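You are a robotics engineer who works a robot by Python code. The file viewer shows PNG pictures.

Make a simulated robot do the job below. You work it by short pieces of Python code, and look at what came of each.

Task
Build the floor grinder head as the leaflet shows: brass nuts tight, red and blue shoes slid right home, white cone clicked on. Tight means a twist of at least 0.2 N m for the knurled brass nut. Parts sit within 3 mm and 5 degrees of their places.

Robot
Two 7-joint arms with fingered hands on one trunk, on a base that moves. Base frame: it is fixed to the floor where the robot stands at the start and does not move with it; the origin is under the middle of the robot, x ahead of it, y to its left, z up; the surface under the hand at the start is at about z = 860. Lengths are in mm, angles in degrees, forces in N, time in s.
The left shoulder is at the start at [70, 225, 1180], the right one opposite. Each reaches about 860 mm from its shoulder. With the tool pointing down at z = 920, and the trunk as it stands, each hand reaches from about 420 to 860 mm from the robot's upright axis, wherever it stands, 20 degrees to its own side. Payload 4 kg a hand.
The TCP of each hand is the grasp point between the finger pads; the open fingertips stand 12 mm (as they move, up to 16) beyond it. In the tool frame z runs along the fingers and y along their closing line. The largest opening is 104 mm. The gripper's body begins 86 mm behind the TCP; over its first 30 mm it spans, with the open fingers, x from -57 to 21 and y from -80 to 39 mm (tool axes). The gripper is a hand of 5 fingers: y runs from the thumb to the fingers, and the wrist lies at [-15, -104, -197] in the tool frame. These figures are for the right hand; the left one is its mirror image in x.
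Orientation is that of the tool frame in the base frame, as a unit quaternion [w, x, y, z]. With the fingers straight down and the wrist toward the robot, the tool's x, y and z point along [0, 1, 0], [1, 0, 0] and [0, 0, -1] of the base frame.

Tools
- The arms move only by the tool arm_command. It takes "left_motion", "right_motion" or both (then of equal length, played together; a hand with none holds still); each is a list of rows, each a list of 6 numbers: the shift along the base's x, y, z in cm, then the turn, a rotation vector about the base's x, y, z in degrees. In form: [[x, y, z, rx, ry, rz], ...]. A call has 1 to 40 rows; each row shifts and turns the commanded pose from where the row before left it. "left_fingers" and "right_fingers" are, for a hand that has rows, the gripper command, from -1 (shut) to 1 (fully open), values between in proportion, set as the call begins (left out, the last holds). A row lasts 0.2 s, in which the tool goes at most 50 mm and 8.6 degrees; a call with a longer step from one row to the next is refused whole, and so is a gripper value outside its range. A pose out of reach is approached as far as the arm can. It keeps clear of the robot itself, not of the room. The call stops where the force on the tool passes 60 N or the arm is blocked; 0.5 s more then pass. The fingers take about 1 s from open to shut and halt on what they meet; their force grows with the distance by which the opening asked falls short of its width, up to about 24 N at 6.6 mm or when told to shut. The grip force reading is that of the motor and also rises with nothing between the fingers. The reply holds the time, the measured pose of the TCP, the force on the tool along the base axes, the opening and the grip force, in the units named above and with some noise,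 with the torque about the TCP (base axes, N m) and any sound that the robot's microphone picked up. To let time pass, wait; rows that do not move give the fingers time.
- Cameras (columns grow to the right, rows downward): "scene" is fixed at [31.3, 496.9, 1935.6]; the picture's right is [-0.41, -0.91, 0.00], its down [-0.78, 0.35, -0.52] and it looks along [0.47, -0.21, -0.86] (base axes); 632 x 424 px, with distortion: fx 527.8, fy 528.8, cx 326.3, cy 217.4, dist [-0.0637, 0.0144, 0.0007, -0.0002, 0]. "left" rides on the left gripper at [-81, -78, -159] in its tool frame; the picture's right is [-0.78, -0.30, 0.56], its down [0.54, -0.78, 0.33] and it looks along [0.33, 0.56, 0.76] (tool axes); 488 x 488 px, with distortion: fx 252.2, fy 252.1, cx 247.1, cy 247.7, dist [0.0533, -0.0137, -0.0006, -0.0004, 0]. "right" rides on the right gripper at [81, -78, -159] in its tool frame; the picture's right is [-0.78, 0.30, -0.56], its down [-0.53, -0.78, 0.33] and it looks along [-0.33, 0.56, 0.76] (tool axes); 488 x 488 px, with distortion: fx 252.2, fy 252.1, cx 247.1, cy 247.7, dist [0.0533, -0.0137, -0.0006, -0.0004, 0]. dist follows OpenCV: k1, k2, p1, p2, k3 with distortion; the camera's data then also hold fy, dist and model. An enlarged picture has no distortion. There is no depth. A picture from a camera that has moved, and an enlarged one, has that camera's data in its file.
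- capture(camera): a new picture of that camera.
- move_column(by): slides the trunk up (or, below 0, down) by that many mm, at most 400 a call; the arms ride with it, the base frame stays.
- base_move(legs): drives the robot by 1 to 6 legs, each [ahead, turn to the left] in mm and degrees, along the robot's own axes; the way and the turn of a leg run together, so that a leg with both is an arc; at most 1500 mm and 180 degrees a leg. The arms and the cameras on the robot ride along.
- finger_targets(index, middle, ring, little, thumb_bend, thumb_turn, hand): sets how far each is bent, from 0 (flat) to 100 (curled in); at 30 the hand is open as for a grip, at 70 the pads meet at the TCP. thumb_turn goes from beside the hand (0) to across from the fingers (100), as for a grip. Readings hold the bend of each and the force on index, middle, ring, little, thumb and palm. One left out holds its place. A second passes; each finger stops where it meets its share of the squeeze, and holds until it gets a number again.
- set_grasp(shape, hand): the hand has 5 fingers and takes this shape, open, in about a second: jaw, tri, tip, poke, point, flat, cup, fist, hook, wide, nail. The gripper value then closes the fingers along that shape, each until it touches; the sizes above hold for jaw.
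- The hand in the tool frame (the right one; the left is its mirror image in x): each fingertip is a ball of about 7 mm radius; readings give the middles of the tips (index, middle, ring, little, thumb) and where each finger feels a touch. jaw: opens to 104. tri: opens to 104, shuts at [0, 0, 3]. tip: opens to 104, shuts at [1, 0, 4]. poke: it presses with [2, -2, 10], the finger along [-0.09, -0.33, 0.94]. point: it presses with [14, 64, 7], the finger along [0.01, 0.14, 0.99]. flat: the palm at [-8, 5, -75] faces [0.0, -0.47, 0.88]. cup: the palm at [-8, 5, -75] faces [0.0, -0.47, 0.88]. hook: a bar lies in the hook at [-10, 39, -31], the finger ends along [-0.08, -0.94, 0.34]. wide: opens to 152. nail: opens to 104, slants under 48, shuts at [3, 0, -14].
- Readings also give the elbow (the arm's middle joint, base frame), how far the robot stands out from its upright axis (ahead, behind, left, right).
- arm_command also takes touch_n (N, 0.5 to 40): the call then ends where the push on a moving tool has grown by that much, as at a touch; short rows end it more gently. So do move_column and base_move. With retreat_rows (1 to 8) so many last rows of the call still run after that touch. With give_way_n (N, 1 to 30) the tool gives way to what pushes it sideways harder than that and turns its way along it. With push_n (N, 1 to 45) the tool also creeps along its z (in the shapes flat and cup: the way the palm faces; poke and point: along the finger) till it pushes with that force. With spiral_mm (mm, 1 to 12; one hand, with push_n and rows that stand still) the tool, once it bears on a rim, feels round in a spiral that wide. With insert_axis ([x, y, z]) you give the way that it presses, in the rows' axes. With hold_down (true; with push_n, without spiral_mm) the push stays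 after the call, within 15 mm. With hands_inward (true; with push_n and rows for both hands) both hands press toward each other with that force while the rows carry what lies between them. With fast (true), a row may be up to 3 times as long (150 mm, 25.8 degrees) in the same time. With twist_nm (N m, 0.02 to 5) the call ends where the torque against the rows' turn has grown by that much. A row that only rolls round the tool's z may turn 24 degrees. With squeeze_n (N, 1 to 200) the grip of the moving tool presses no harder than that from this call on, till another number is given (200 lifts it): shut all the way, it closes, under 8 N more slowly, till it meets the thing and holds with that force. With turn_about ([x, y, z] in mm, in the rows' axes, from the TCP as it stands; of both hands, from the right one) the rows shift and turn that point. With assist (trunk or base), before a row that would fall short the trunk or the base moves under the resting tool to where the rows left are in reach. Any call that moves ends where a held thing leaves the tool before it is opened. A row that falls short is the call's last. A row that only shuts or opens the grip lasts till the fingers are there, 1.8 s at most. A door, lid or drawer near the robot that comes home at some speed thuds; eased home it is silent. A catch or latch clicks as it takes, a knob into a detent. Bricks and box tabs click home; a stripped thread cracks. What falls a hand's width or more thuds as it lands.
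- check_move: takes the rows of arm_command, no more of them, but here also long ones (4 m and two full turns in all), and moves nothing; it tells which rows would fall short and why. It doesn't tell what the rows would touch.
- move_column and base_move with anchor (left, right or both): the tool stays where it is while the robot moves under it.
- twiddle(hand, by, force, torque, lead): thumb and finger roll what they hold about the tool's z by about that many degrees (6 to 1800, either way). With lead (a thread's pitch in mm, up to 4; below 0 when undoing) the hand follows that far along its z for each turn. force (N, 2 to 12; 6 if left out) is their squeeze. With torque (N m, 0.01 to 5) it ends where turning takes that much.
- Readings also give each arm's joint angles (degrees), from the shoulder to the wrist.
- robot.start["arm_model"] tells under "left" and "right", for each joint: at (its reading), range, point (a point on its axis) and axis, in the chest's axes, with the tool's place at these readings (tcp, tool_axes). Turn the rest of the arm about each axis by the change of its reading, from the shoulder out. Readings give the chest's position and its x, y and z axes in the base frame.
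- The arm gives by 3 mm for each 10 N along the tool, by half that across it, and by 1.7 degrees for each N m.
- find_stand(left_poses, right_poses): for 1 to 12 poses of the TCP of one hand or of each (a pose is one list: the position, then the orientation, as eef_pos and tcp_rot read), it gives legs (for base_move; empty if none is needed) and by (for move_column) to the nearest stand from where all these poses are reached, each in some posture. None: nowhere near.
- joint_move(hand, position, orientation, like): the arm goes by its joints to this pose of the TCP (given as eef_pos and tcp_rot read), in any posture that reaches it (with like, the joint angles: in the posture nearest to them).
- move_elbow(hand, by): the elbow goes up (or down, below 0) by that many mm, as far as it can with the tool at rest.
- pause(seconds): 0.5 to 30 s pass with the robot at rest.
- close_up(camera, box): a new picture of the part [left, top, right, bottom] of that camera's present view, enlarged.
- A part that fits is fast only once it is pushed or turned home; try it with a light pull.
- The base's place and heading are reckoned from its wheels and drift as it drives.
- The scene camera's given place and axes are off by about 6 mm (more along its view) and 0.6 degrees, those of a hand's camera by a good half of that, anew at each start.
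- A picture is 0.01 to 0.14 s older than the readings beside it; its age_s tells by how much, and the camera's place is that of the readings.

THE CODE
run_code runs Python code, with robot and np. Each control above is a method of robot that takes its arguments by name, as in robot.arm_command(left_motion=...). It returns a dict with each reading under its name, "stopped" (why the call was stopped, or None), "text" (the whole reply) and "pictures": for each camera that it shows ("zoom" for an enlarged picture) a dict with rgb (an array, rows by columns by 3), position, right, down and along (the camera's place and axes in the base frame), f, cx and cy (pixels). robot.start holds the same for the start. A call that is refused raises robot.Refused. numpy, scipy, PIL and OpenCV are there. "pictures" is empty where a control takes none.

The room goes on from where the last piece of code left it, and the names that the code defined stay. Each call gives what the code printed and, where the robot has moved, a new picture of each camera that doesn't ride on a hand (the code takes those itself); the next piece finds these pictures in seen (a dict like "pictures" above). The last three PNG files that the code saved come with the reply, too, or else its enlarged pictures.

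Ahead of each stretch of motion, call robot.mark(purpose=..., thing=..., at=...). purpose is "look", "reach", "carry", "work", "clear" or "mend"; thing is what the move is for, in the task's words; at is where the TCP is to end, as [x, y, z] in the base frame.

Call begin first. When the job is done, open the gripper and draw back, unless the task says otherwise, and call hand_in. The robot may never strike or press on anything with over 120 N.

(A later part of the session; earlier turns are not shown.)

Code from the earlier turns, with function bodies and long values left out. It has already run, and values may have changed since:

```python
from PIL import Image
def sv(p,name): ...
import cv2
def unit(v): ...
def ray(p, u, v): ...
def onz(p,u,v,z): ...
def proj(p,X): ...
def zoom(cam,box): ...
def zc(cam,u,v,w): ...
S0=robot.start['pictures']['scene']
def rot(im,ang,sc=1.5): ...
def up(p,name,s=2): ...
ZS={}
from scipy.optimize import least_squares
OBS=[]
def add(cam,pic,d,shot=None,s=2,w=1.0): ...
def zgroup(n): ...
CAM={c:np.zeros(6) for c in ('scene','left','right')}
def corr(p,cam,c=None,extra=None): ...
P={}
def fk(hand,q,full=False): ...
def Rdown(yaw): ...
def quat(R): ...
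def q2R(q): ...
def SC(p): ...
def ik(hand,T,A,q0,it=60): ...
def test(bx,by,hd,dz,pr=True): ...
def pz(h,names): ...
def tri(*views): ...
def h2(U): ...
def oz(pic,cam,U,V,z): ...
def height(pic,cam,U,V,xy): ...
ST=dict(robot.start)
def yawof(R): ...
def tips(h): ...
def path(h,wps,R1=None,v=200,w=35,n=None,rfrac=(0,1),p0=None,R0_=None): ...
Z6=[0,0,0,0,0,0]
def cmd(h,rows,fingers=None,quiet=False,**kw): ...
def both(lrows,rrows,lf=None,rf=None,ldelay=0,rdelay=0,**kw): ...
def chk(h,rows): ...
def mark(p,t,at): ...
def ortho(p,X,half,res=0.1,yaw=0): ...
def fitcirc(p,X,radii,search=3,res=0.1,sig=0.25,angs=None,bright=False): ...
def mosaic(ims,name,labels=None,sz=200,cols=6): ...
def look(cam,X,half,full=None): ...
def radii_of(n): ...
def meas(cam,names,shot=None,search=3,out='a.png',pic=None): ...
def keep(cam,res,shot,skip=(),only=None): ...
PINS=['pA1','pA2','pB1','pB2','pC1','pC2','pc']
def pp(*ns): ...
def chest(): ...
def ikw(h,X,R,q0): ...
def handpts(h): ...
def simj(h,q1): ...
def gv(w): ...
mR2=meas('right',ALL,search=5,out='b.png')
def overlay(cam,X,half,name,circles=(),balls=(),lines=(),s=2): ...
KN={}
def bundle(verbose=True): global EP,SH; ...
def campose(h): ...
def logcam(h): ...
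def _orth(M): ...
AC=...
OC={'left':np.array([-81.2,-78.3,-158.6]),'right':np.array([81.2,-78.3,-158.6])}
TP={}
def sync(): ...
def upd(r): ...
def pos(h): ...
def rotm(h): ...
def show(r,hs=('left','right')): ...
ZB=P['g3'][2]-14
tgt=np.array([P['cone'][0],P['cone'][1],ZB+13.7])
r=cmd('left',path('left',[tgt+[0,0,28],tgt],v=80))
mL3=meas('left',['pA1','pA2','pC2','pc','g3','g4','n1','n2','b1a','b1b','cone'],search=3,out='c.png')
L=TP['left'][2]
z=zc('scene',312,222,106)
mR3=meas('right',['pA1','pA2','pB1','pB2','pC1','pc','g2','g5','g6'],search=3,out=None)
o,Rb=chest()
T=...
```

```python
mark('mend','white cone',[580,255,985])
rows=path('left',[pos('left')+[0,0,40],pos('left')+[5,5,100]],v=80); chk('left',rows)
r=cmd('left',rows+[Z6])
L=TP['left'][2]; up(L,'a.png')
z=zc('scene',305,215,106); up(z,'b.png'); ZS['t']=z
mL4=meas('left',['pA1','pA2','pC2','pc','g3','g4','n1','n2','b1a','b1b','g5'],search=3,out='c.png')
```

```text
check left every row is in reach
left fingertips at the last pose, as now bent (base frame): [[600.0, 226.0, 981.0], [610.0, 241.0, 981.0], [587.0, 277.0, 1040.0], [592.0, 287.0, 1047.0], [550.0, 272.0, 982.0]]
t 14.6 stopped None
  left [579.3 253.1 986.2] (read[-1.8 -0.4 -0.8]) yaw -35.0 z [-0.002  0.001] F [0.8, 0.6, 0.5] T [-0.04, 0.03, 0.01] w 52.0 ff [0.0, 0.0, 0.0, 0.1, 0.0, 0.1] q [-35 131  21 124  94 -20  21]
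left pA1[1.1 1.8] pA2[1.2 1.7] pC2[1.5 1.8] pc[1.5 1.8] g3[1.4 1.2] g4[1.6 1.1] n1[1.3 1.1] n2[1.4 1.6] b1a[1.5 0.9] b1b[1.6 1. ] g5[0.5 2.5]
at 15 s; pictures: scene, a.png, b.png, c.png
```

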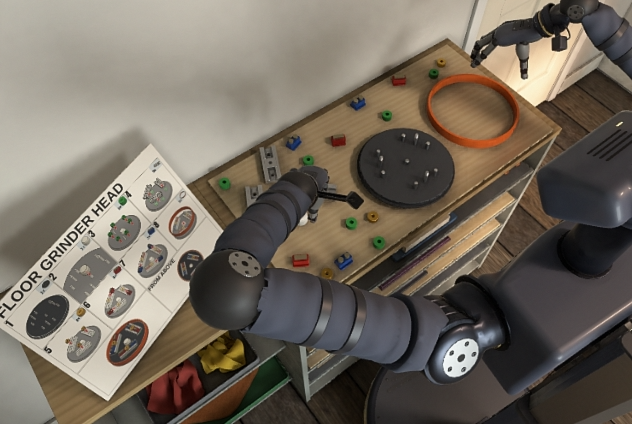

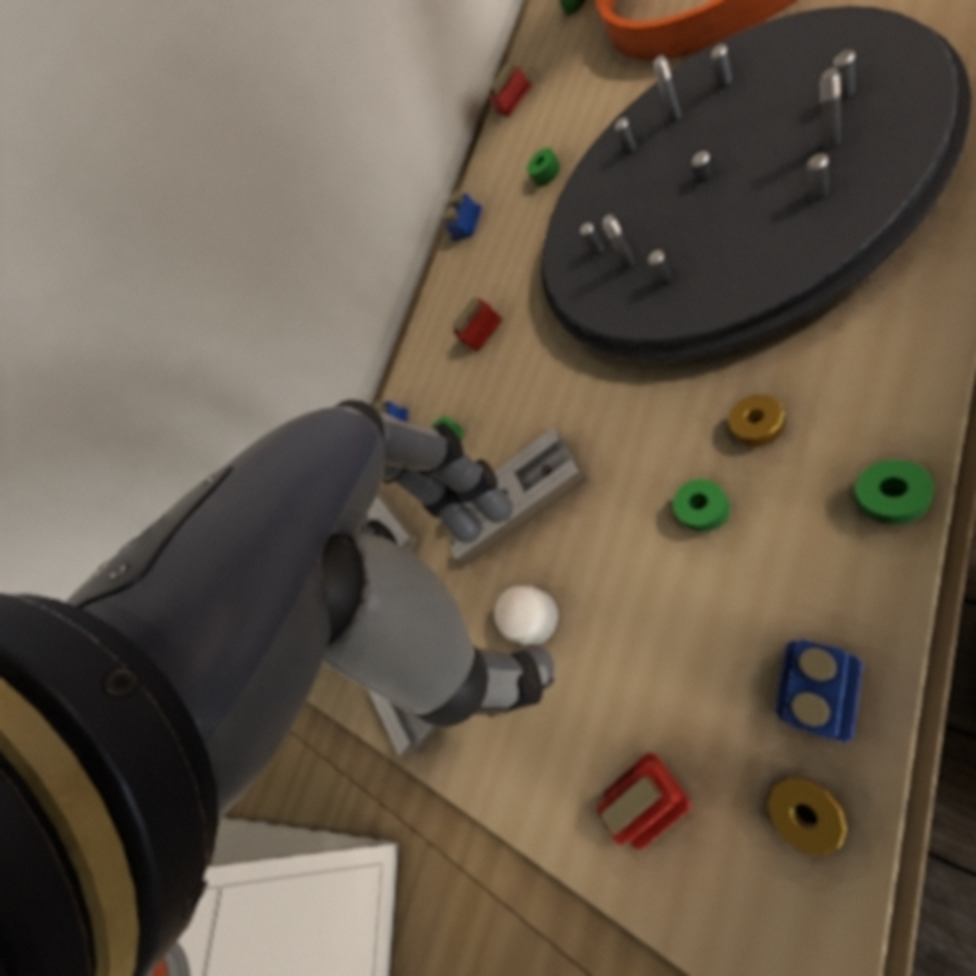

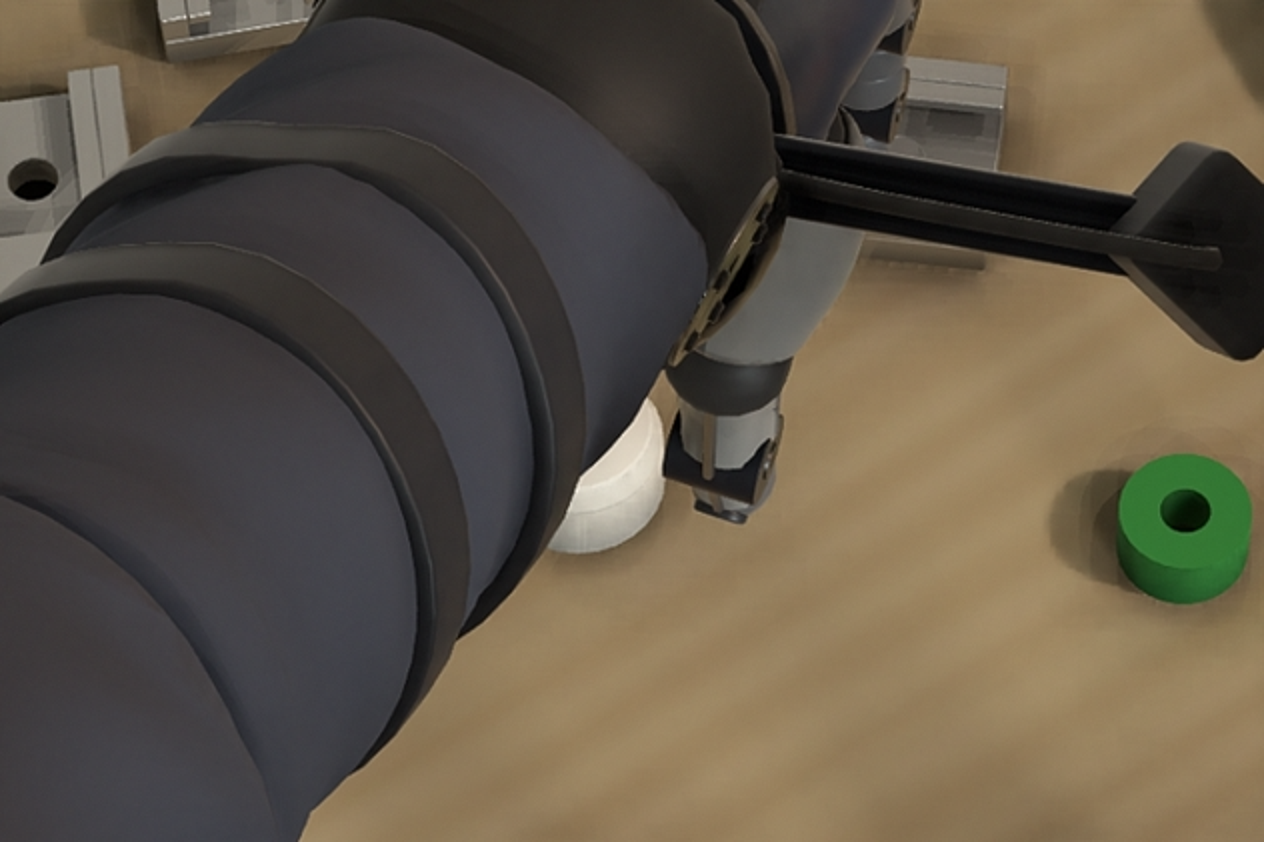

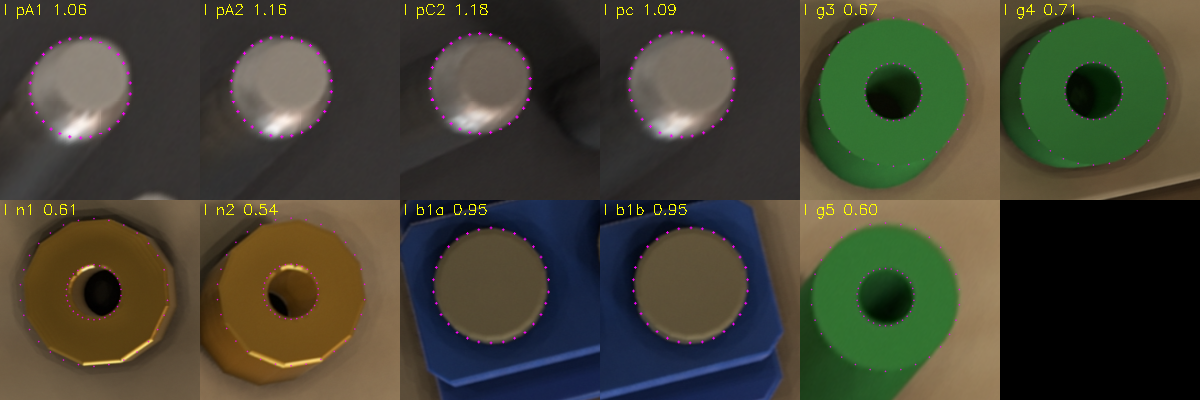

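```python
keep('left',mL3,'left3',only=['g3','g4','n1','n2','b1a','b1b'])
keep('left',mL4,'left4',only=['g3','g4','n1','n2','b1a','b1b','g5','pC2','pA2'])
def dpose(h,meta,rp):
    A=_orth(np.array([meta['right'],meta['down'],meta['along']]).T); R=A@AC[h].T
    return np.array(rp)-(np.array(meta['position'])-R@OC[h])
RD={'left0':robot.start['left_eef_pos'],'right0':robot.start['right_eef_pos'],'left1':[495.3,490.1,1168.8],'right1':[638.5,-8,1195.8],'left2':[576.1,247.7,945.1],'right2':[689.8,-270.2,1069.2],'left3':[572,248.5,885.0],'left4':ST['left_eef_pos']}
DD={s:dpose(s[:-1],[o for o in OBS if o[5]==s][0][1],RD[s]) for s in RD}
OBS_cam=list(OBS); KN_cam=dict(KN)
def cost():
    return sum((v[:3]**2).sum()/.25+(v[3:]**2).sum()/.01 for v in SH.values())
bundle(); print('camera based',cost())
for s in SH: print(s,SH[s].round(2),DD[s].round(1))
OBS[:]=[o if o[0]=='scene' else (o[0],dict(o[1],position=np.array(o[1]['position'])+DD[o[5]]))+o[2:] for o in OBS_cam]
for n in KN: KN[n]=(KN_cam[n][0]+DD['left2'],0.7)
bundle(); print('reading based',cost())
for s in SH: print(s,SH[s].round(2),DD[s].round(1))
```

```text
rms 0.26 EP [-0.02 -0.75  0.12]
scene [ 8.95  0.9  -6.08 -0.26  0.54  0.45] [1.86 1.64 2.27 0.08 0.08 0.09]
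left [ -1.57  -0.3  -10.42  -0.16   0.33  -0.17] [0.66 0.63 1.52 0.09 0.09 0.1 ]
right [-0.05 -0.35  1.75 -0.18  0.18 -0.2 ] [0.94 0.73 1.57 0.09 0.09 0.1 ]
c 888.9(1.5) cone 899.0(1.6) g 887.3(1.5) n 885.3(1.5) p 919.1(1.4) pc 911.8(1.4) s 937.6(1.6) shoe 897.9(1.5)
known [('k_l2i', [0.0, -0.2, 0.0]), ('k_l2m', [-0.1, 0.2, -0.1]), ('k_l2t', [-0.3, -0.1, -0.2])]
last shots {'left4': [-1.19, -0.38, -0.19, -0.1, 0.03, -0.06]} max [1.19 0.42 0.84 0.12 0.15 0.06]
camera based 29.089311958648086
left0 [ 0.14 -0.13  0.49 -0.04 -0.13  0.04] [0.2 0.2 1.4]
left1 [ 0.05 -0.01 -0.28  0.04  0.15  0.02] [ 0.4  0.1 -0.5]
left2 [ 0.22  0.22 -0.58  0.12  0.08  0.03] [-0.4  0.4 -2.9]
left3 [ 0.53  0.42  0.78 -0.03 -0.06 -0.01] [ 0.5  0.2 -0.1]
left4 [-1.19 -0.38 -0.19 -0.1   0.03 -0.06] [-1.8 -0.4 -0.8]
right0 [-0.14  0.18  0.57  0.01 -0.09 -0.04] [1.  0.9 1. ]
right1 [ 0.25 -0.08 -0.84  0.    0.05  0.02] [ 0.3 -1.2 -0.7]
right2 [ 0.01 -0.1   0.14 -0.08 -0.01  0.02] [ 0.2 -0.8  0.4]
rms 0.26 EP [ 0.46 -0.31  0.18]
scene [ 8.14  2.52 -5.26 -0.26  0.55  0.52] [1.83 1.64 2.23 0.07 0.08 0.09]
left [-0.85  0.43 -8.37 -0.17  0.31 -0.09] [0.64 0.63 1.52 0.09 0.09 0.1 ]
right [-2.3   0.72  3.75 -0.2   0.2  -0.15] [0.96 0.72 1.56 0.09 0.09 0.1 ]
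c 885.2(1.5) cone 895.3(1.6) g 883.6(1.5) n 881.5(1.4) p 915.4(1.4) pc 908.1(1.4) s 934.0(1.6) shoe 894.3(1.4)
known [('k_l2i', [0.1, -0.3, 0.1]), ('k_l2m', [-0.0, 0.0, 0.0]), ('k_l2t', [-0.0, -0.3, -0.1])]
last shots {'left4': [-0.16, -0.19, -0.33, -0.08, -0.03, -0.06]} max [0.27 0.31 1.08 0.1  0.15 0.06]
reading based 14.06150281714312
left0 [ 0.24  0.11  0.02  0.02 -0.06  0.06] [0.2 0.2 1.4]
left1 [-0.04 -0.04 -0.16  0.01  0.15  0.  ] [ 0.4  0.1 -0.5]
left2 [0.11 0.02 1.08 0.05 0.05 0.02] [-0.4  0.4 -2.9]
left3 [-0.19  0.26 -0.21 -0.04  0.01 -0.01] [ 0.5  0.2 -0.1]
left4 [-0.16 -0.19 -0.33 -0.08 -0.03 -0.06] [-1.8 -0.4 -0.8]
right0 [-0.27 -0.09  0.19 -0.02 -0.05 -0.02] [1.  0.9 1. ]
right1 [ 0.15  0.31 -0.14  0.05  0.02  0.01] [ 0.3 -1.2 -0.7]
right2 [ 0.16 -0.06 -0.13 -0.1  -0.01  0.  ] [ 0.2 -0.8  0.4]
at 15 s; pictures: none, as the robot has not moved
```

```python
DC={'left':np.zeros(3),'right':np.zeros(3),'scene':np.zeros(3)}
def sync():
    for h in ('left','right'):
        o,A,p=campose(h); R=A@AC[h].T; X=np.array(ST[h+'_eef_pos'],float)
        DC[h]=X-(o-R@OC[h]); p=dict(p,position=o+DC[h]); TP[h]=(X,R,p)
def zoom(cam,box):
    z=robot.close_up(camera=cam,box=[int(round(b)) for b in box])['pictures']['zoom']
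    return dict(z,position=np.array(z['position'],float)+DC[cam])
_look=look
def look(cam,X,half,full=None): return _look(cam,X,half,S0 if cam=='scene' else TP[cam][2])
def upd(r):
    ST.update({k:v for k,v in r.items() if k not in('pictures',)}); sync(); return r
def show(r,hs=('left','right')):
    if isinstance(hs,str): hs=(hs,)
    print('t',r.get('t'),'stopped',r.get('stopped'))
    for h in hs:
        R=rotm(h)
        print(' ',h,pos(h).round(1),'yaw %.1f'%yawof(R),'z',R[:2,2].round(3),'F',ST[h+'_force'],'T',ST[h+'_torque'],'w',ST[h+'_gripper_width'],'ff',ST[h+'_finger forces'],'q',np.round(ST[h+'_joint angles']).astype(int))
    known=('t:','left_','right_','trunk travel','robot x','stands out','chest ')
    for l in r['text'].split('\n'):
        if (not l.startswith(known) or 'touch' in l or 'mean' in l) and 'joints allow' not in l: print('  |',l)
sync()
OBS[:]=[o for o in OBS if o[2]!='cone']
CONE=onz(corr(TP['left'][2],'left'),526/2,615/2,883); CONE[2]=895.3
z=look('left',CONE,30); q=corr(z,'left')
Y,s,v=fitcirc(q,CONE,[6.0],search=8); print(Y,s); CONE=Y
overlay('left',CONE,30,'a.png',circles=[(CONE,6),(CONE-[0,0,3.6],15.2),(CONE-[0,0,26],17)])
overlay('scene',CONE,30,'b.png',circles=[(CONE,6),(CONE-[0,0,3.6],15.2),(CONE-[0,0,26],17)])
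H=np.array([CONE[0],CONE[1],960])
q1,e,m,el=ikw('left',H,Rdown(-35),[31,57,-39,120,60,-64,8]); print(q1.round(),e,m,el)
simj('left',q1)
```

```text
[626.59136697 279.65675568 895.3       ] 0.2764663755609184
[ 55.  61. -51. 112.  75. -66.   4.] 1.9197115443670163e-13 32.19030103931256 [ 301.48372991  527.08610899 1092.34833731]
[578. 251. 986.] wall gap 215 minz 975 elbow [ 300.  489. 1353.]
[ 584.  330. 1007.] wall gap 190 minz 994 elbow [ 244.  517. 1339.]
[ 578.  389. 1013.] wall gap 185 minz 999 elbow [ 200.  539. 1308.]
[ 569.  422. 1005.] wall gap 187 minz 989 elbow [ 171.  554. 1265.]
[567. 430. 987.] wall gap 189 minz 972 elbow [ 162.  563. 1215.]
[573. 414. 968.] wall gap 185 minz 953 elbow [ 174.  565. 1167.]
[589. 379. 955.] wall gap 177 minz 941 elbow [ 204.  559. 1126.]
[608. 332. 952.] wall gap 168 minz 939 elbow [ 248.  547. 1100.]
[627. 280. 960.] wall gap 161 minz 949 elbow [ 301.  527. 1092.]
at 15 s; pictures: a.png, b.png
```

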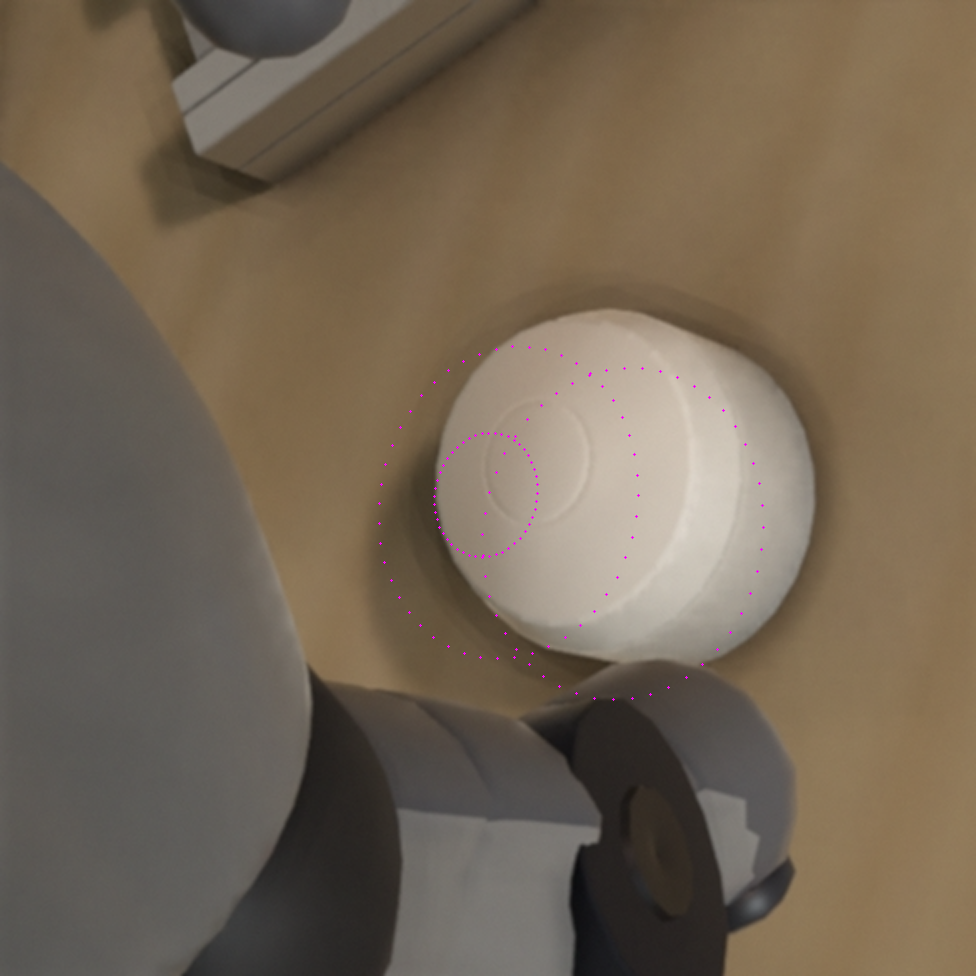

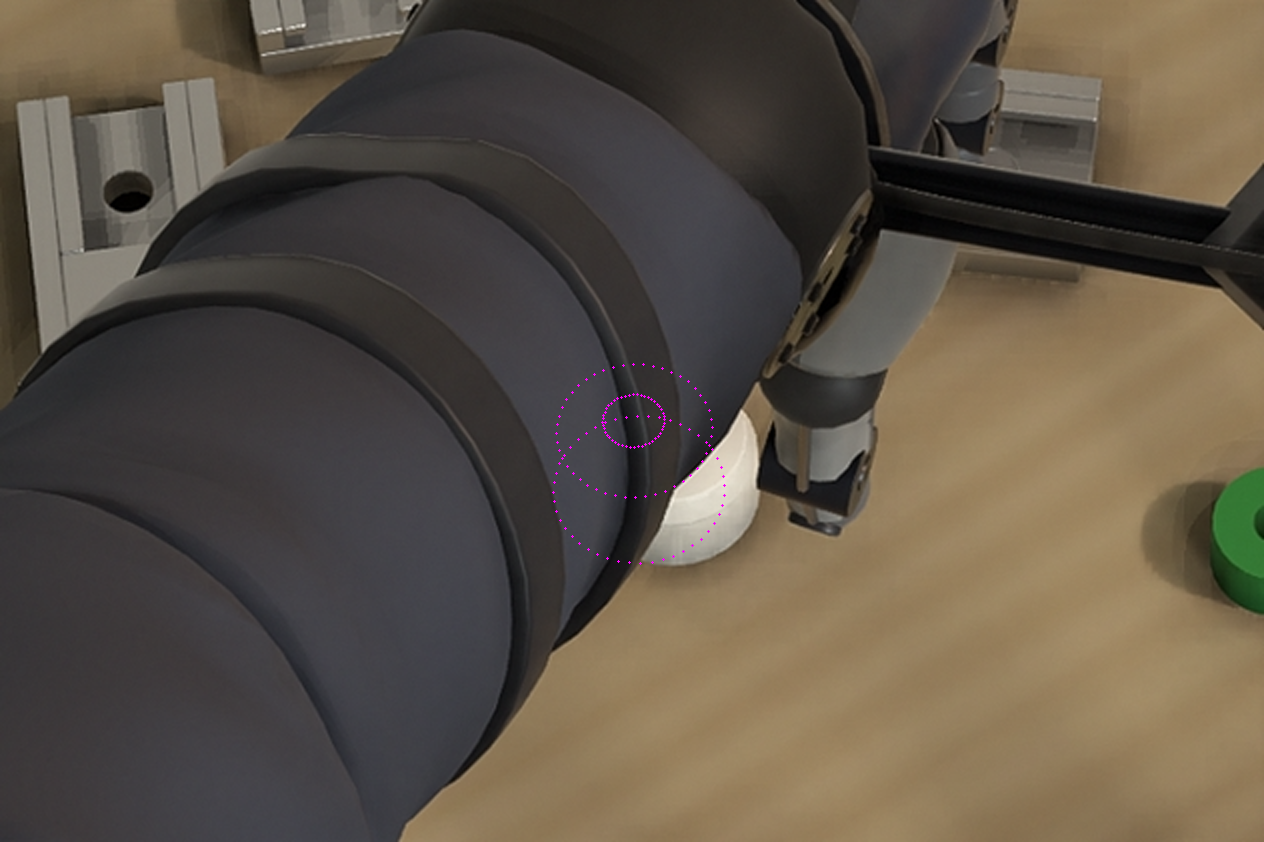

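```python
z=look('left',CONE,30)
CONE=oz(z,'left',537,461,895.3); print(CONE)
H=np.array([CONE[0],CONE[1],950])
q1,e,m,el=ikw('left',H,Rdown(-35),[31,57,-39,120,60,-64,8])
mark('mend','white cone',H)
r=upd(robot.joint_move(hand='left',position=H.tolist(),orientation=quat(Rdown(-35)),like=[float(x) for x in q1])); show(r,'left')
def conecirc(C): return [(C,6),(C-[0,0,3.6],15.2),(C-[0,0,26],17)]
zl=overlay('left',CONE,45,'a.png',circles=conecirc(CONE),balls=[(t,6.6) for t in tips('left')[[0,1,4]]])
overlay('scene',CONE,30,'b.png',circles=conecirc(CONE))
mL5=meas('left',['pA1','pA2','pC2','pc','g3','g4','n1','n2','b1a','b1b','g5'],search=3,out='c.png')
```

```text
[623.06198521 274.11195741 895.3       ]
t 18.0 stopped None
  left [623.7 274.  949.9] yaw -35.0 z [ 0.    -0.002] F [0.0, 0.2, -0.5] T [-0.03, -0.05, 0.04] w 52.0 ff [0.0, 0.0, 0.1, 0.0, 0.0, 0.0] q [ 53  60 -50 113  73 -66   5]
left pA1[-0.2  0.8] pA2[-0.   0.9] pc[0. 1.] g3[0.4 0.3] n2[0.4 0.5] g5[-1.1  1.7]
at 18 s; pictures: scene, a.png, b.png, c.png
```

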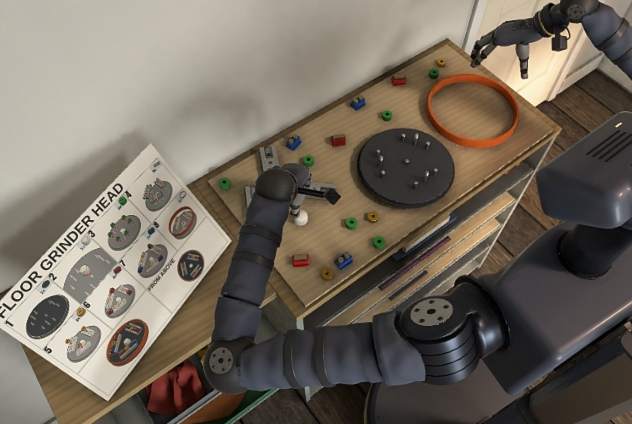

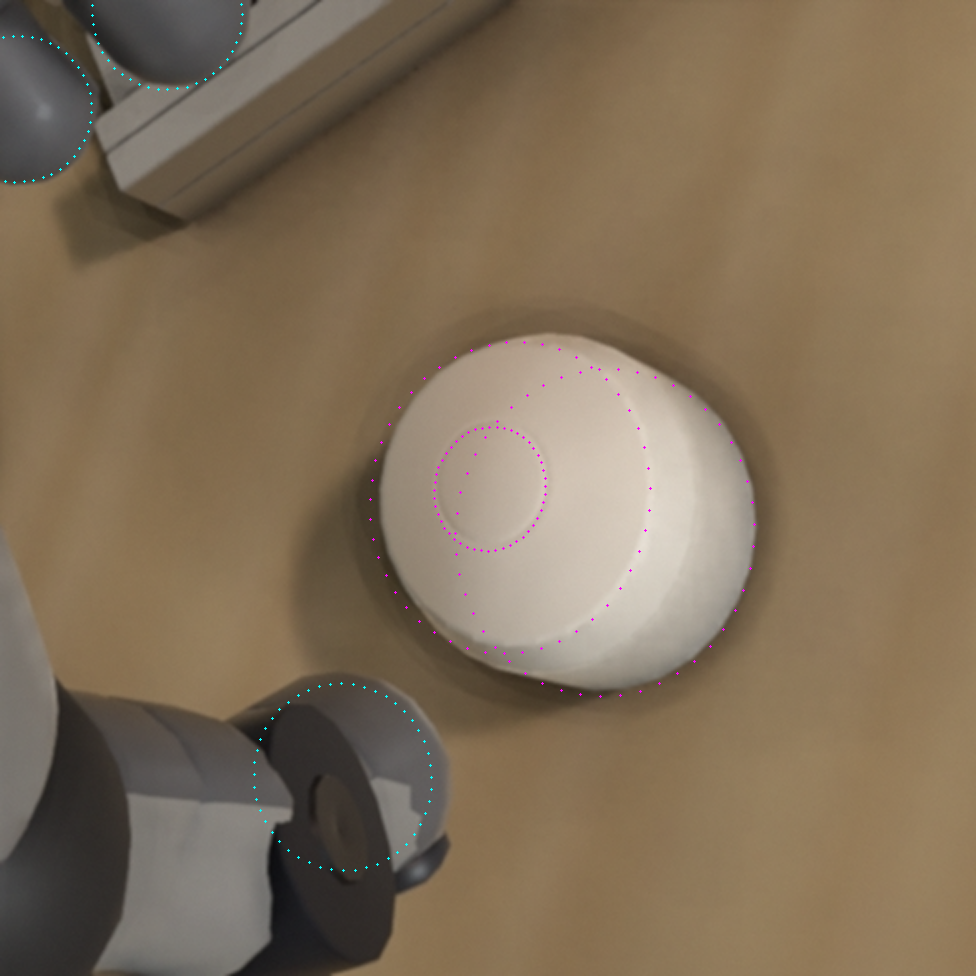

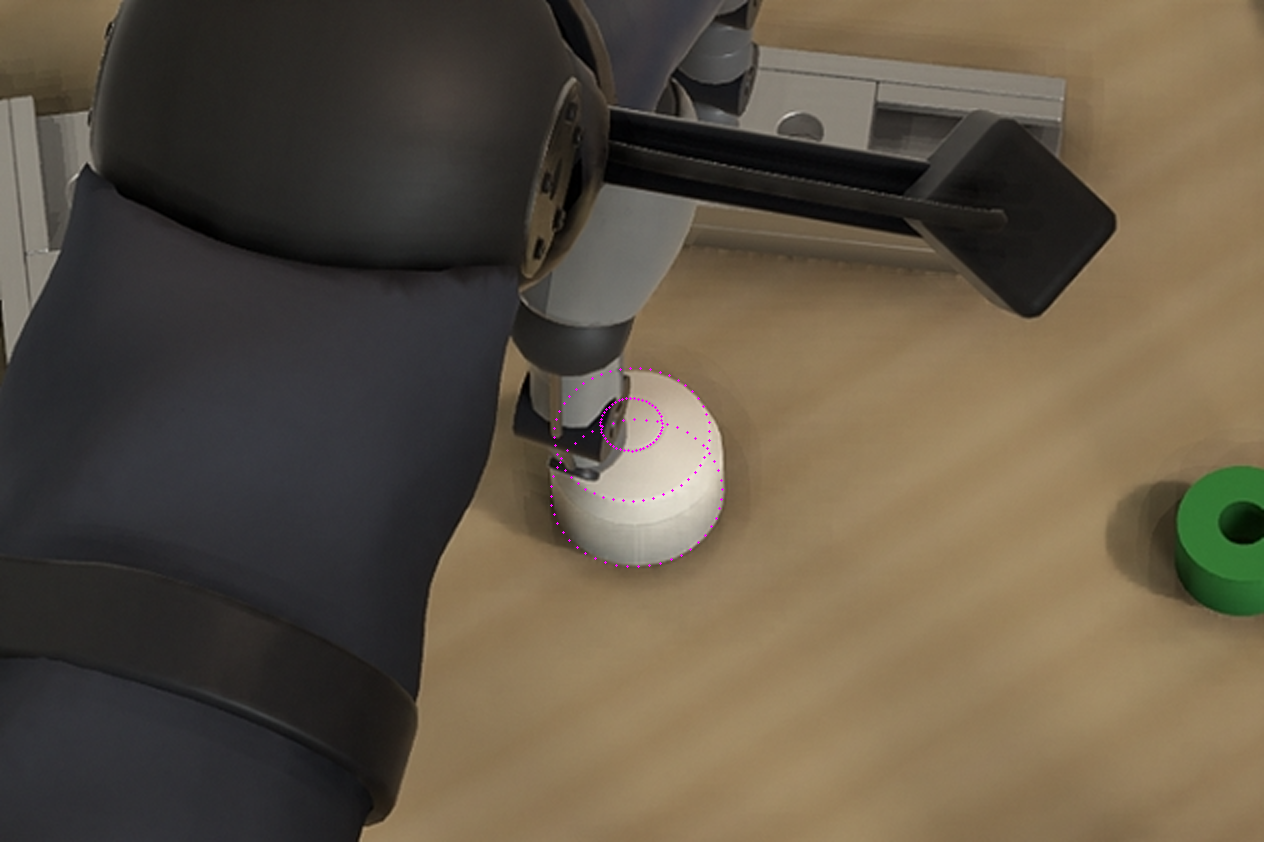

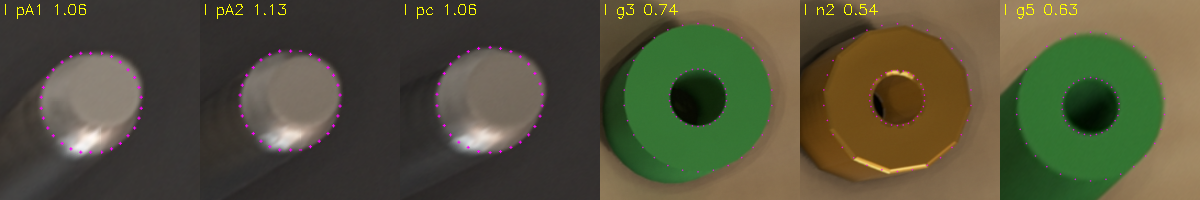

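```python
keep('left',mL5,'left5',only=['g3','n2','pA2'])
ZB=P['g3'][2]-14; print(ZB)
tgt=np.array([CONE[0]+.3,CONE[1]-.3,ZB+14])
mark('reach','white cone',tgt)
r=cmd('left',path('left',[tgt],v=55)+[Z6])
zl=overlay('left',pos('left'),45,'a.png',circles=conecirc(CONE),balls=[(t,6.6) for t in tips('left')[[0,1,4]]])
```

```text
869.6004923802583
t 19.9 stopped None
  left [622.9 273.  883.2] yaw -34.9 z [ 0.001 -0.005] F [0.2, 0.8, 0.3] T [0.0, 0.02, 0.03] w 52.0 ff [0.1, 0.1, 0.1, 0.1, 0.1, 0.1] q [ 46  60 -53 111  67 -58   4]
at 20 s; pictures: scene, a.png
```

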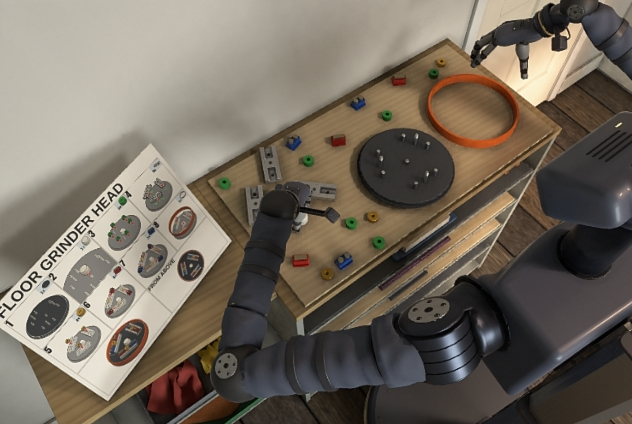

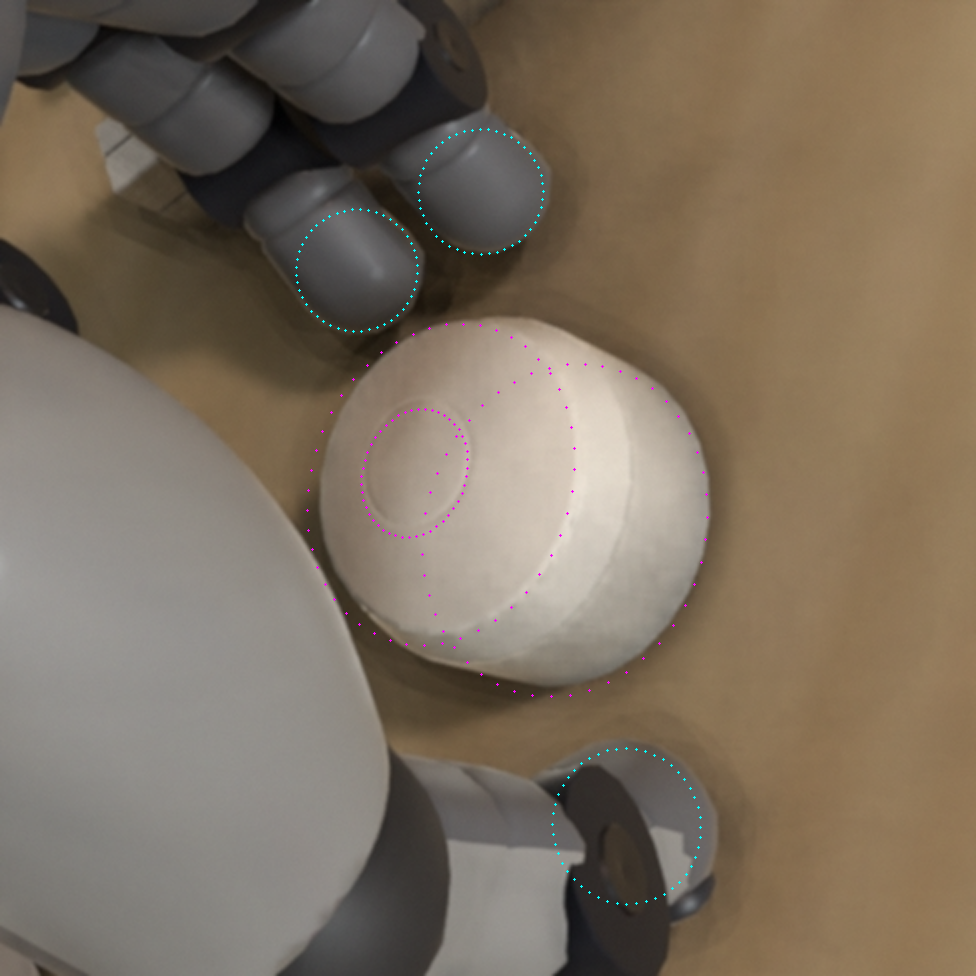

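```python
r=cmd('left',[Z6],-1); print(ST['left_fingertips'])
zg=overlay('left',pos('left'),45,'a.png',circles=conecirc(CONE),balls=[(t,6.6) for t in tips('left')[[0,1,4]]])
ZG=pos('left')[2]
if 25<ST['left_gripper_width']<40:
    H=np.array([P['pc'][0],P['pc'][1],P['pc'][2]+1.1+14+16])
    mark('carry','white cone',H)
    p0=pos('left')
    rows=path('left',[p0+[0,-8,60],[640,90,985],H+[0,8,35],H],v=170); chk('left',rows)
    r=cmd('left',rows+[Z6])
    T=tips('left')[[0,1,4]]
    C=pos('left')+[0,0,895.3-ZG]
    zl=overlay('left',pos('left')-[0,0,10],50,'b.png',circles=conecirc(C)+[(P['pc'],5)],balls=[(t,6.6) for t in T])
    zr=overlay('right',pos('left')-[0,0,10],40,'c.png',circles=conecirc(C)+[(P['pc'],5)],balls=[(t,6.6) for t in T])
```

```text
t 21.4 stopped None
  left [622.9 272.9 883.3] yaw -34.9 z [ 0.001 -0.005] F [-0.9, 0.5, 0.2] T [0.02, 0.0, 0.01] w 27.2 ff [7.1, 6.0, 0.0, 0.1, 13.4, 0.1] q [ 46  60 -53 111  67 -58   4]
  | left_mean force: [0.0, -0.18, -0.07]
  | left_touch: [[-6.9, 14.2, 3.6], [6.0, 14.7, 5.0], -, -, [-0.6, -16.7, 1.8]]
  | right_mean force: [-0.05, -0.11, -0.03]
[[-9.3, 18.7, 4.6], [9.4, 19.2, 4.7], [25.5, -7.4, -57.8], [36.4, -8.2, -64.1], [-0.1, -21.1, 2.5]]
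check left every row is in reach
left fingertips at the last pose, as now bent (base frame): [[655.0, -38.0, 935.0], [665.0, -23.0, 935.0], [653.0, 5.0, 996.0], [659.0, 14.0, 1003.0], [627.0, -8.0, 937.0]]
t 24.9 stopped None
  left [645.6 -19.9 938.8] yaw -35.0 z [ 0.002 -0.004] F [-0.5, 0.2, -0.3] T [0.02, 0.02, -0.02] w 22.7 ff [11.2, 10.5, 0.1, 0.0, 21.4, 0.0] q [ 64  15 -67 102  45 -79  36]
  | left_touch: [[-6.6, 15.3, 3.5], [6.1, 15.3, 3.9], -, -, [0.6, -16.5, 1.2]]
at 25 s; pictures: scene, a.png, b.png, c.png
```

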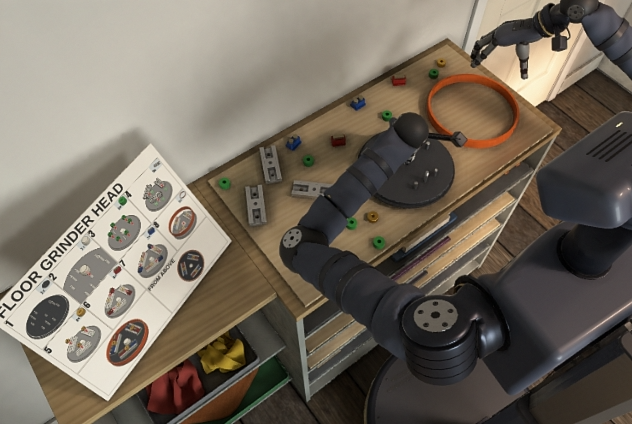

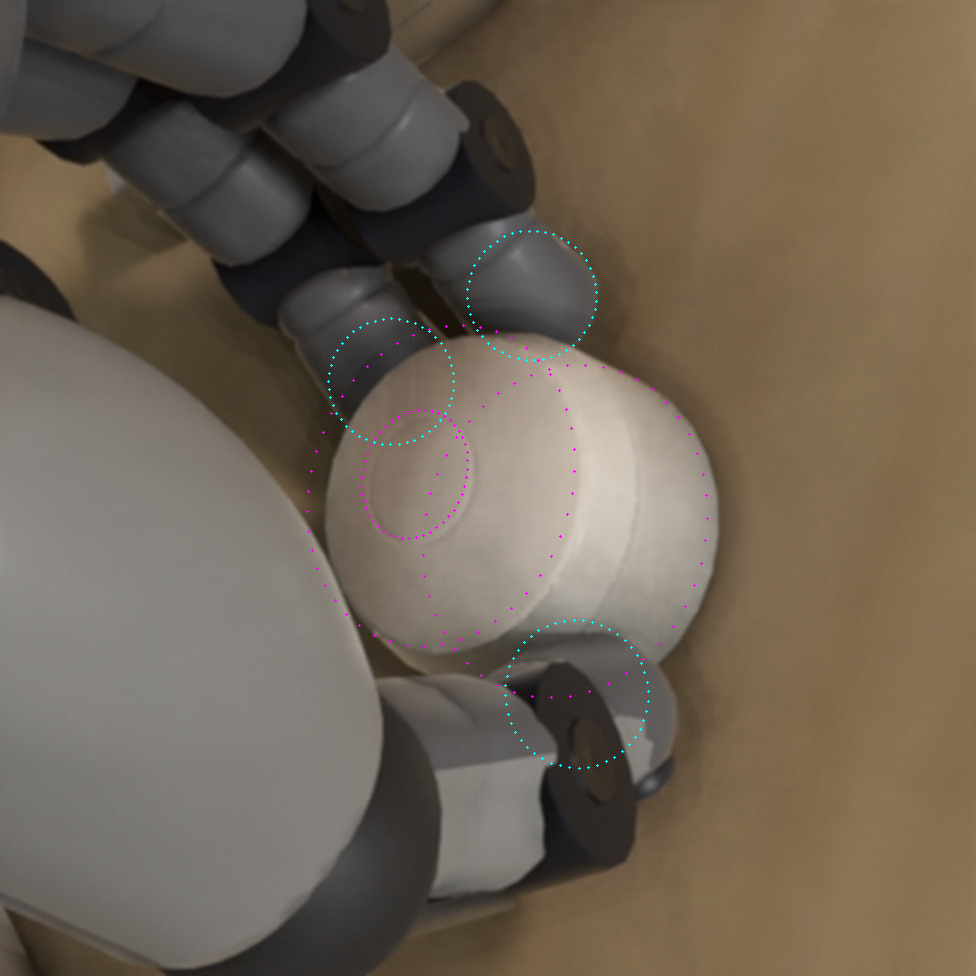

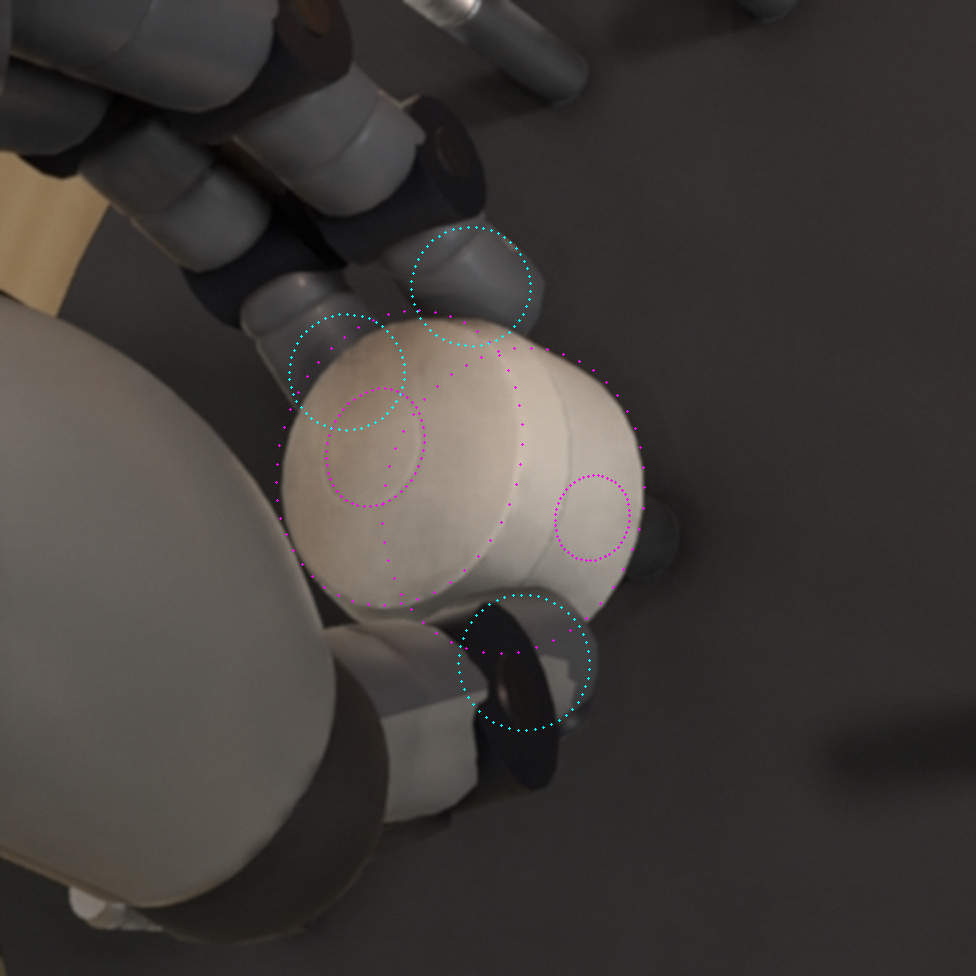

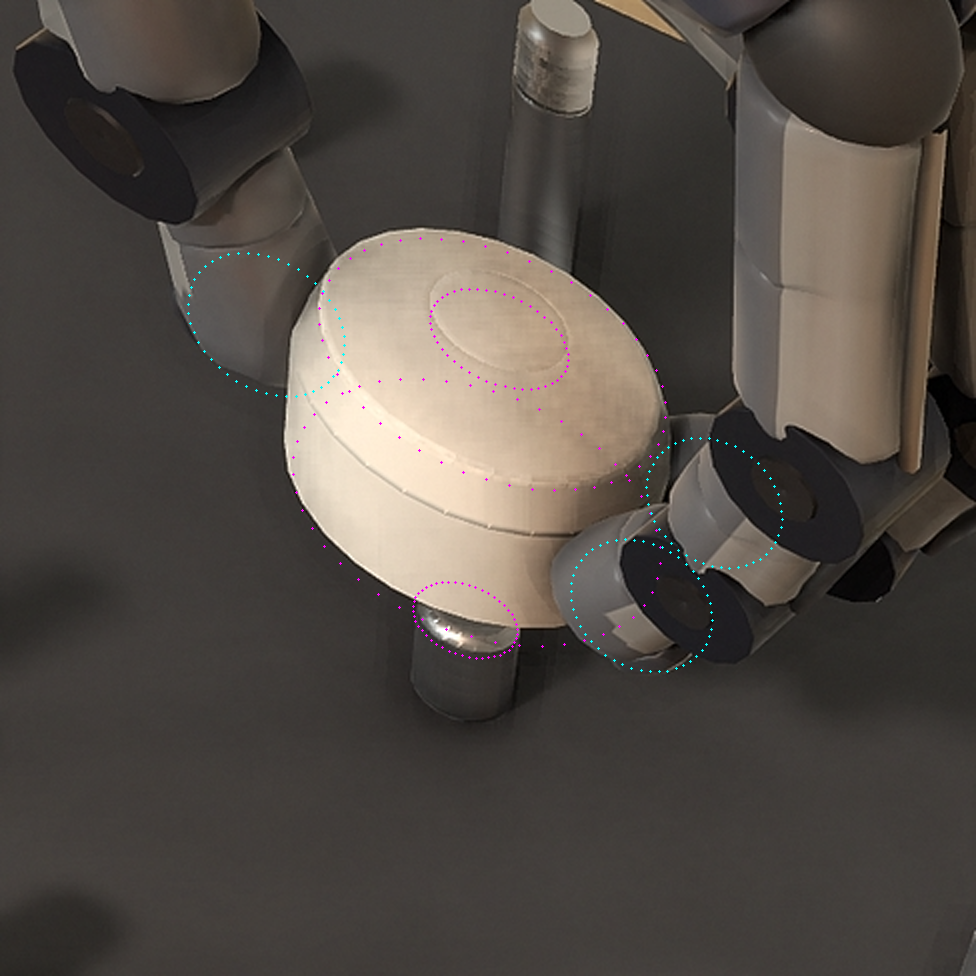

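```python
mL6=meas('left',PINS[:6]+['g5','b3a','b3b'],search=2,out='a.png')
mR6=meas('right',PINS[:6]+['g5','g6'],search=2,out='b.png')
```

```text
left pA1[0.5 2.3] pA2[-0.1 -0.5] pB1[-1.9  1.1] pB2[-0.5  0.6] pC1[0.1 0.5] pC2[0.3 0. ] g5[-1.5  0.3] b3a[1.1 0.5] b3b[-0.9 -0.2]
right pA1[ 2.1 -0.2] pA2[-0.1  0.7] pB1[0.4 0.6] pB2[0.4 0.6] pC1[0.4 0.7] g5[0.1 0.5] g6[-0.2  0.6]
at 25 s; pictures: a.png, b.png
```

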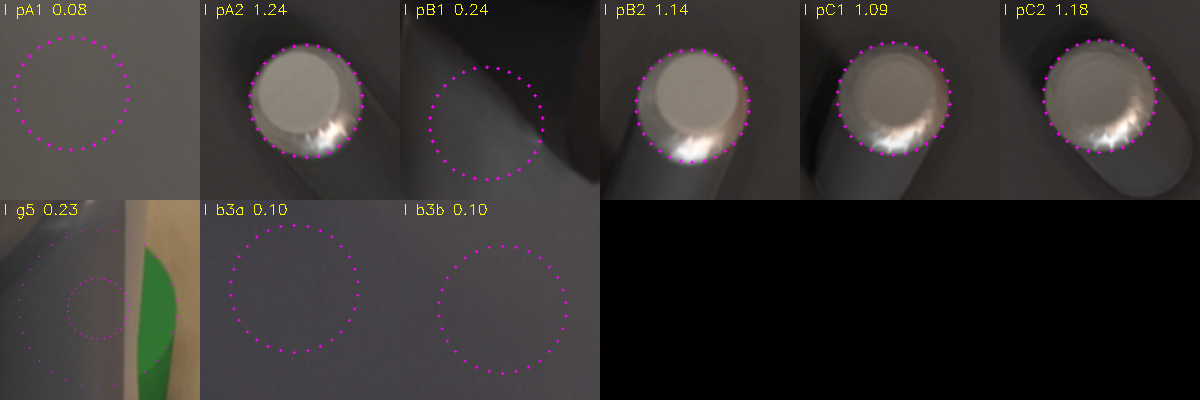

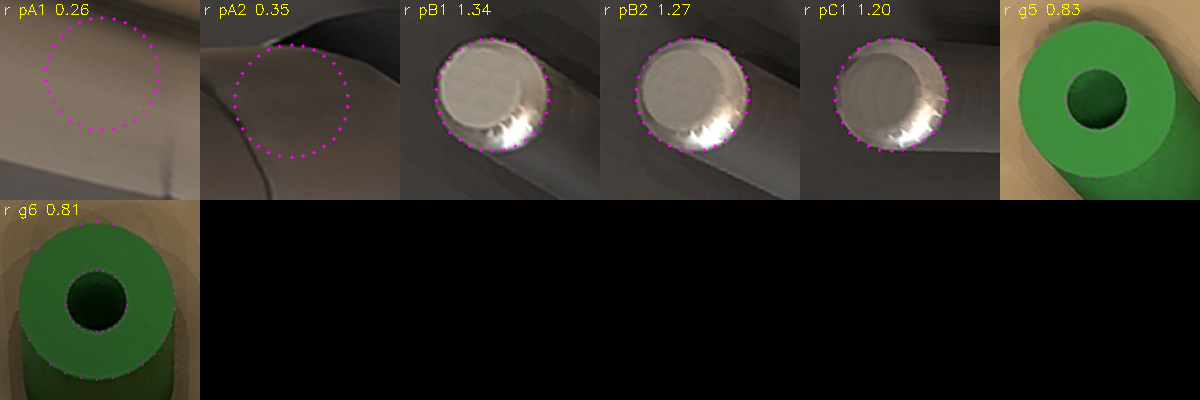

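```python
def good(n,s): return s>{'p':.95,'g':.55,'n':.5,'c':.68,'b':.55}.get(n[0],.6)
EX={c:np.zeros(6) for c in CAM}; NS=[10]
def Q(z,cam): return corr(z,cam,extra=EX[cam])
def calib(cam,names,store=False,search=2.5,out=None):
    import io,contextlib
    with contextlib.redirect_stdout(io.StringIO()): m=meas(cam,names,search=search,out=out)
    m={n:v for n,v in m.items() if good(n,v[3])}
    if not m: EX[cam]=np.zeros(6); print(cam,'no landmarks'); return m
    def res(x):
        return np.concatenate([(onz(corr(v[0],cam,extra=x),*v[1],P[n][2])-P[n])[:2]/.2 for n,v in m.items()]+[x/np.array([.6,.6,.6,.1,.1,.1])])
    s=least_squares(res,np.zeros(6),loss='soft_l1'); EX[cam]=s.x
    print(cam,'calib',list(m),'ex',s.x.round(2),'max res %.2f'%(np.abs(res(s.x)[:-6]).max()*.2))
    if store: NS[0]+=1; keep(cam,m,cam+str(NS[0]) if cam!='scene' else 'scene0')
    return m
_sync=sync
def sync():
    _sync()
    for c in ('left','right'): EX[c]=np.zeros(6)
calib('left',PINS[:6],True); calib('right',PINS[:6]+['g5','g6'],True)
bundle()
calib('left',PINS[:6]); calib('right',PINS[:6]+['g5','g6'])
X,e=tri((Q(zl,'left'),h2(376),h2(451)),(Q(zr,'right'),h2(499),h2(320))); print(X,e,P['pc'],X-P['pc'],X-pos('left'))
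_overlay=overlay
def overlay(cam,X,half,name,circles=(),balls=(),lines=(),s=2):
    z=look(cam,X,half)
    if z is None: print('not in view',cam); return None
    q=Q(z,cam); im=cv2.resize(z['rgb'],None,fx=s,fy=s,interpolation=cv2.INTER_CUBIC)
    def dots(W,col):
        for u,v in proj(q,W): cv2.circle(im,(int(round((u+.5)*s-.5)),int(round((v+.5)*s-.5))),1,col,-1)
    th=np.linspace(0,2*np.pi,49)[:-1]
    for c,r in circles: dots(np.array(c)+r*np.stack([np.cos(th),np.sin(th),0*th],1),(255,0,255))
    for c,r in balls:
        d=unit(c-q['position']); a=unit(np.cross(d,[0,0,1])); b=np.cross(d,a); dots(c+r*(np.outer(np.cos(th),a)+np.outer(np.sin(th),b)),(0,255,255))
    for a,b in lines: dots(np.linspace(a,b,max(2,int(np.linalg.norm(np.array(a)-b)/1.2))),(255,255,0))
    if name: Image.fromarray(im).save(name)
    z['ov']=im
    return z
def conecirc(C): return [(C,6),(C-[0,0,4.2],15.0),(C-[0,0,10],17),(C-[0,0,26],17)]
overlay('left',X-[0,0,12],30,'a.png',circles=conecirc(X)); overlay('right',X-[0,0,15],30,'b.png',circles=conecirc(X)+[(P['pc'],5)]);
```

```text
left calib ['pA2', 'pB2', 'pC1', 'pC2'] ex [-0.55 -0.22  1.37 -0.02  0.    0.03] max res 0.10
right calib ['pB1', 'pB2', 'pC1', 'g5', 'g6'] ex [-0.45 -0.42  0.23 -0.06 -0.04  0.04] max res 0.11
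rms 0.24 EP [ 0.44 -0.27  0.18]
scene [ 8.92  2.08 -5.47 -0.29  0.51  0.48] [1.62 1.61 1.95 0.07 0.07 0.07]
left [-0.76  0.15 -8.79 -0.24  0.26 -0.11] [0.59 0.57 1.43 0.07 0.08 0.08]
right [-2.34  0.81  4.07 -0.16  0.2  -0.2 ] [0.87 0.66 1.46 0.08 0.08 0.08]
c 885.0(1.4) g 883.4(1.4) n 881.4(1.4) p 915.2(1.3) pc 907.9(1.4) s 933.9(1.5) shoe 894.1(1.4)
known [('k_l2i', [0.1, -0.2, 0.1]), ('k_l2m', [0.0, 0.1, 0.0]), ('k_l2t', [-0.0, -0.2, -0.1])]
last shots {'right12': [-0.19, -0.22, 0.15, -0.05, -0.03, 0.02]} max [0.35 0.32 0.73 0.09 0.16 0.07]
left calib ['pA2', 'pB2', 'pC1', 'pC2'] ex [-0.11 -0.11  0.65 -0.02 -0.02  0.04] max res 0.07
right calib ['pB1', 'pB2', 'pC1', 'g5', 'g6'] ex [-0.23 -0.29  0.17 -0.04 -0.04  0.03] max res 0.10
[645.21030535 -19.50748379 951.88423664] [0.34, 0.34] [644.91185095 -21.00204699 907.93406665] [ 0.2984544   1.4945632  43.95016999] [-0.38969465  0.39251621 13.08423664]
at 25 s; pictures: a.png, b.png
```

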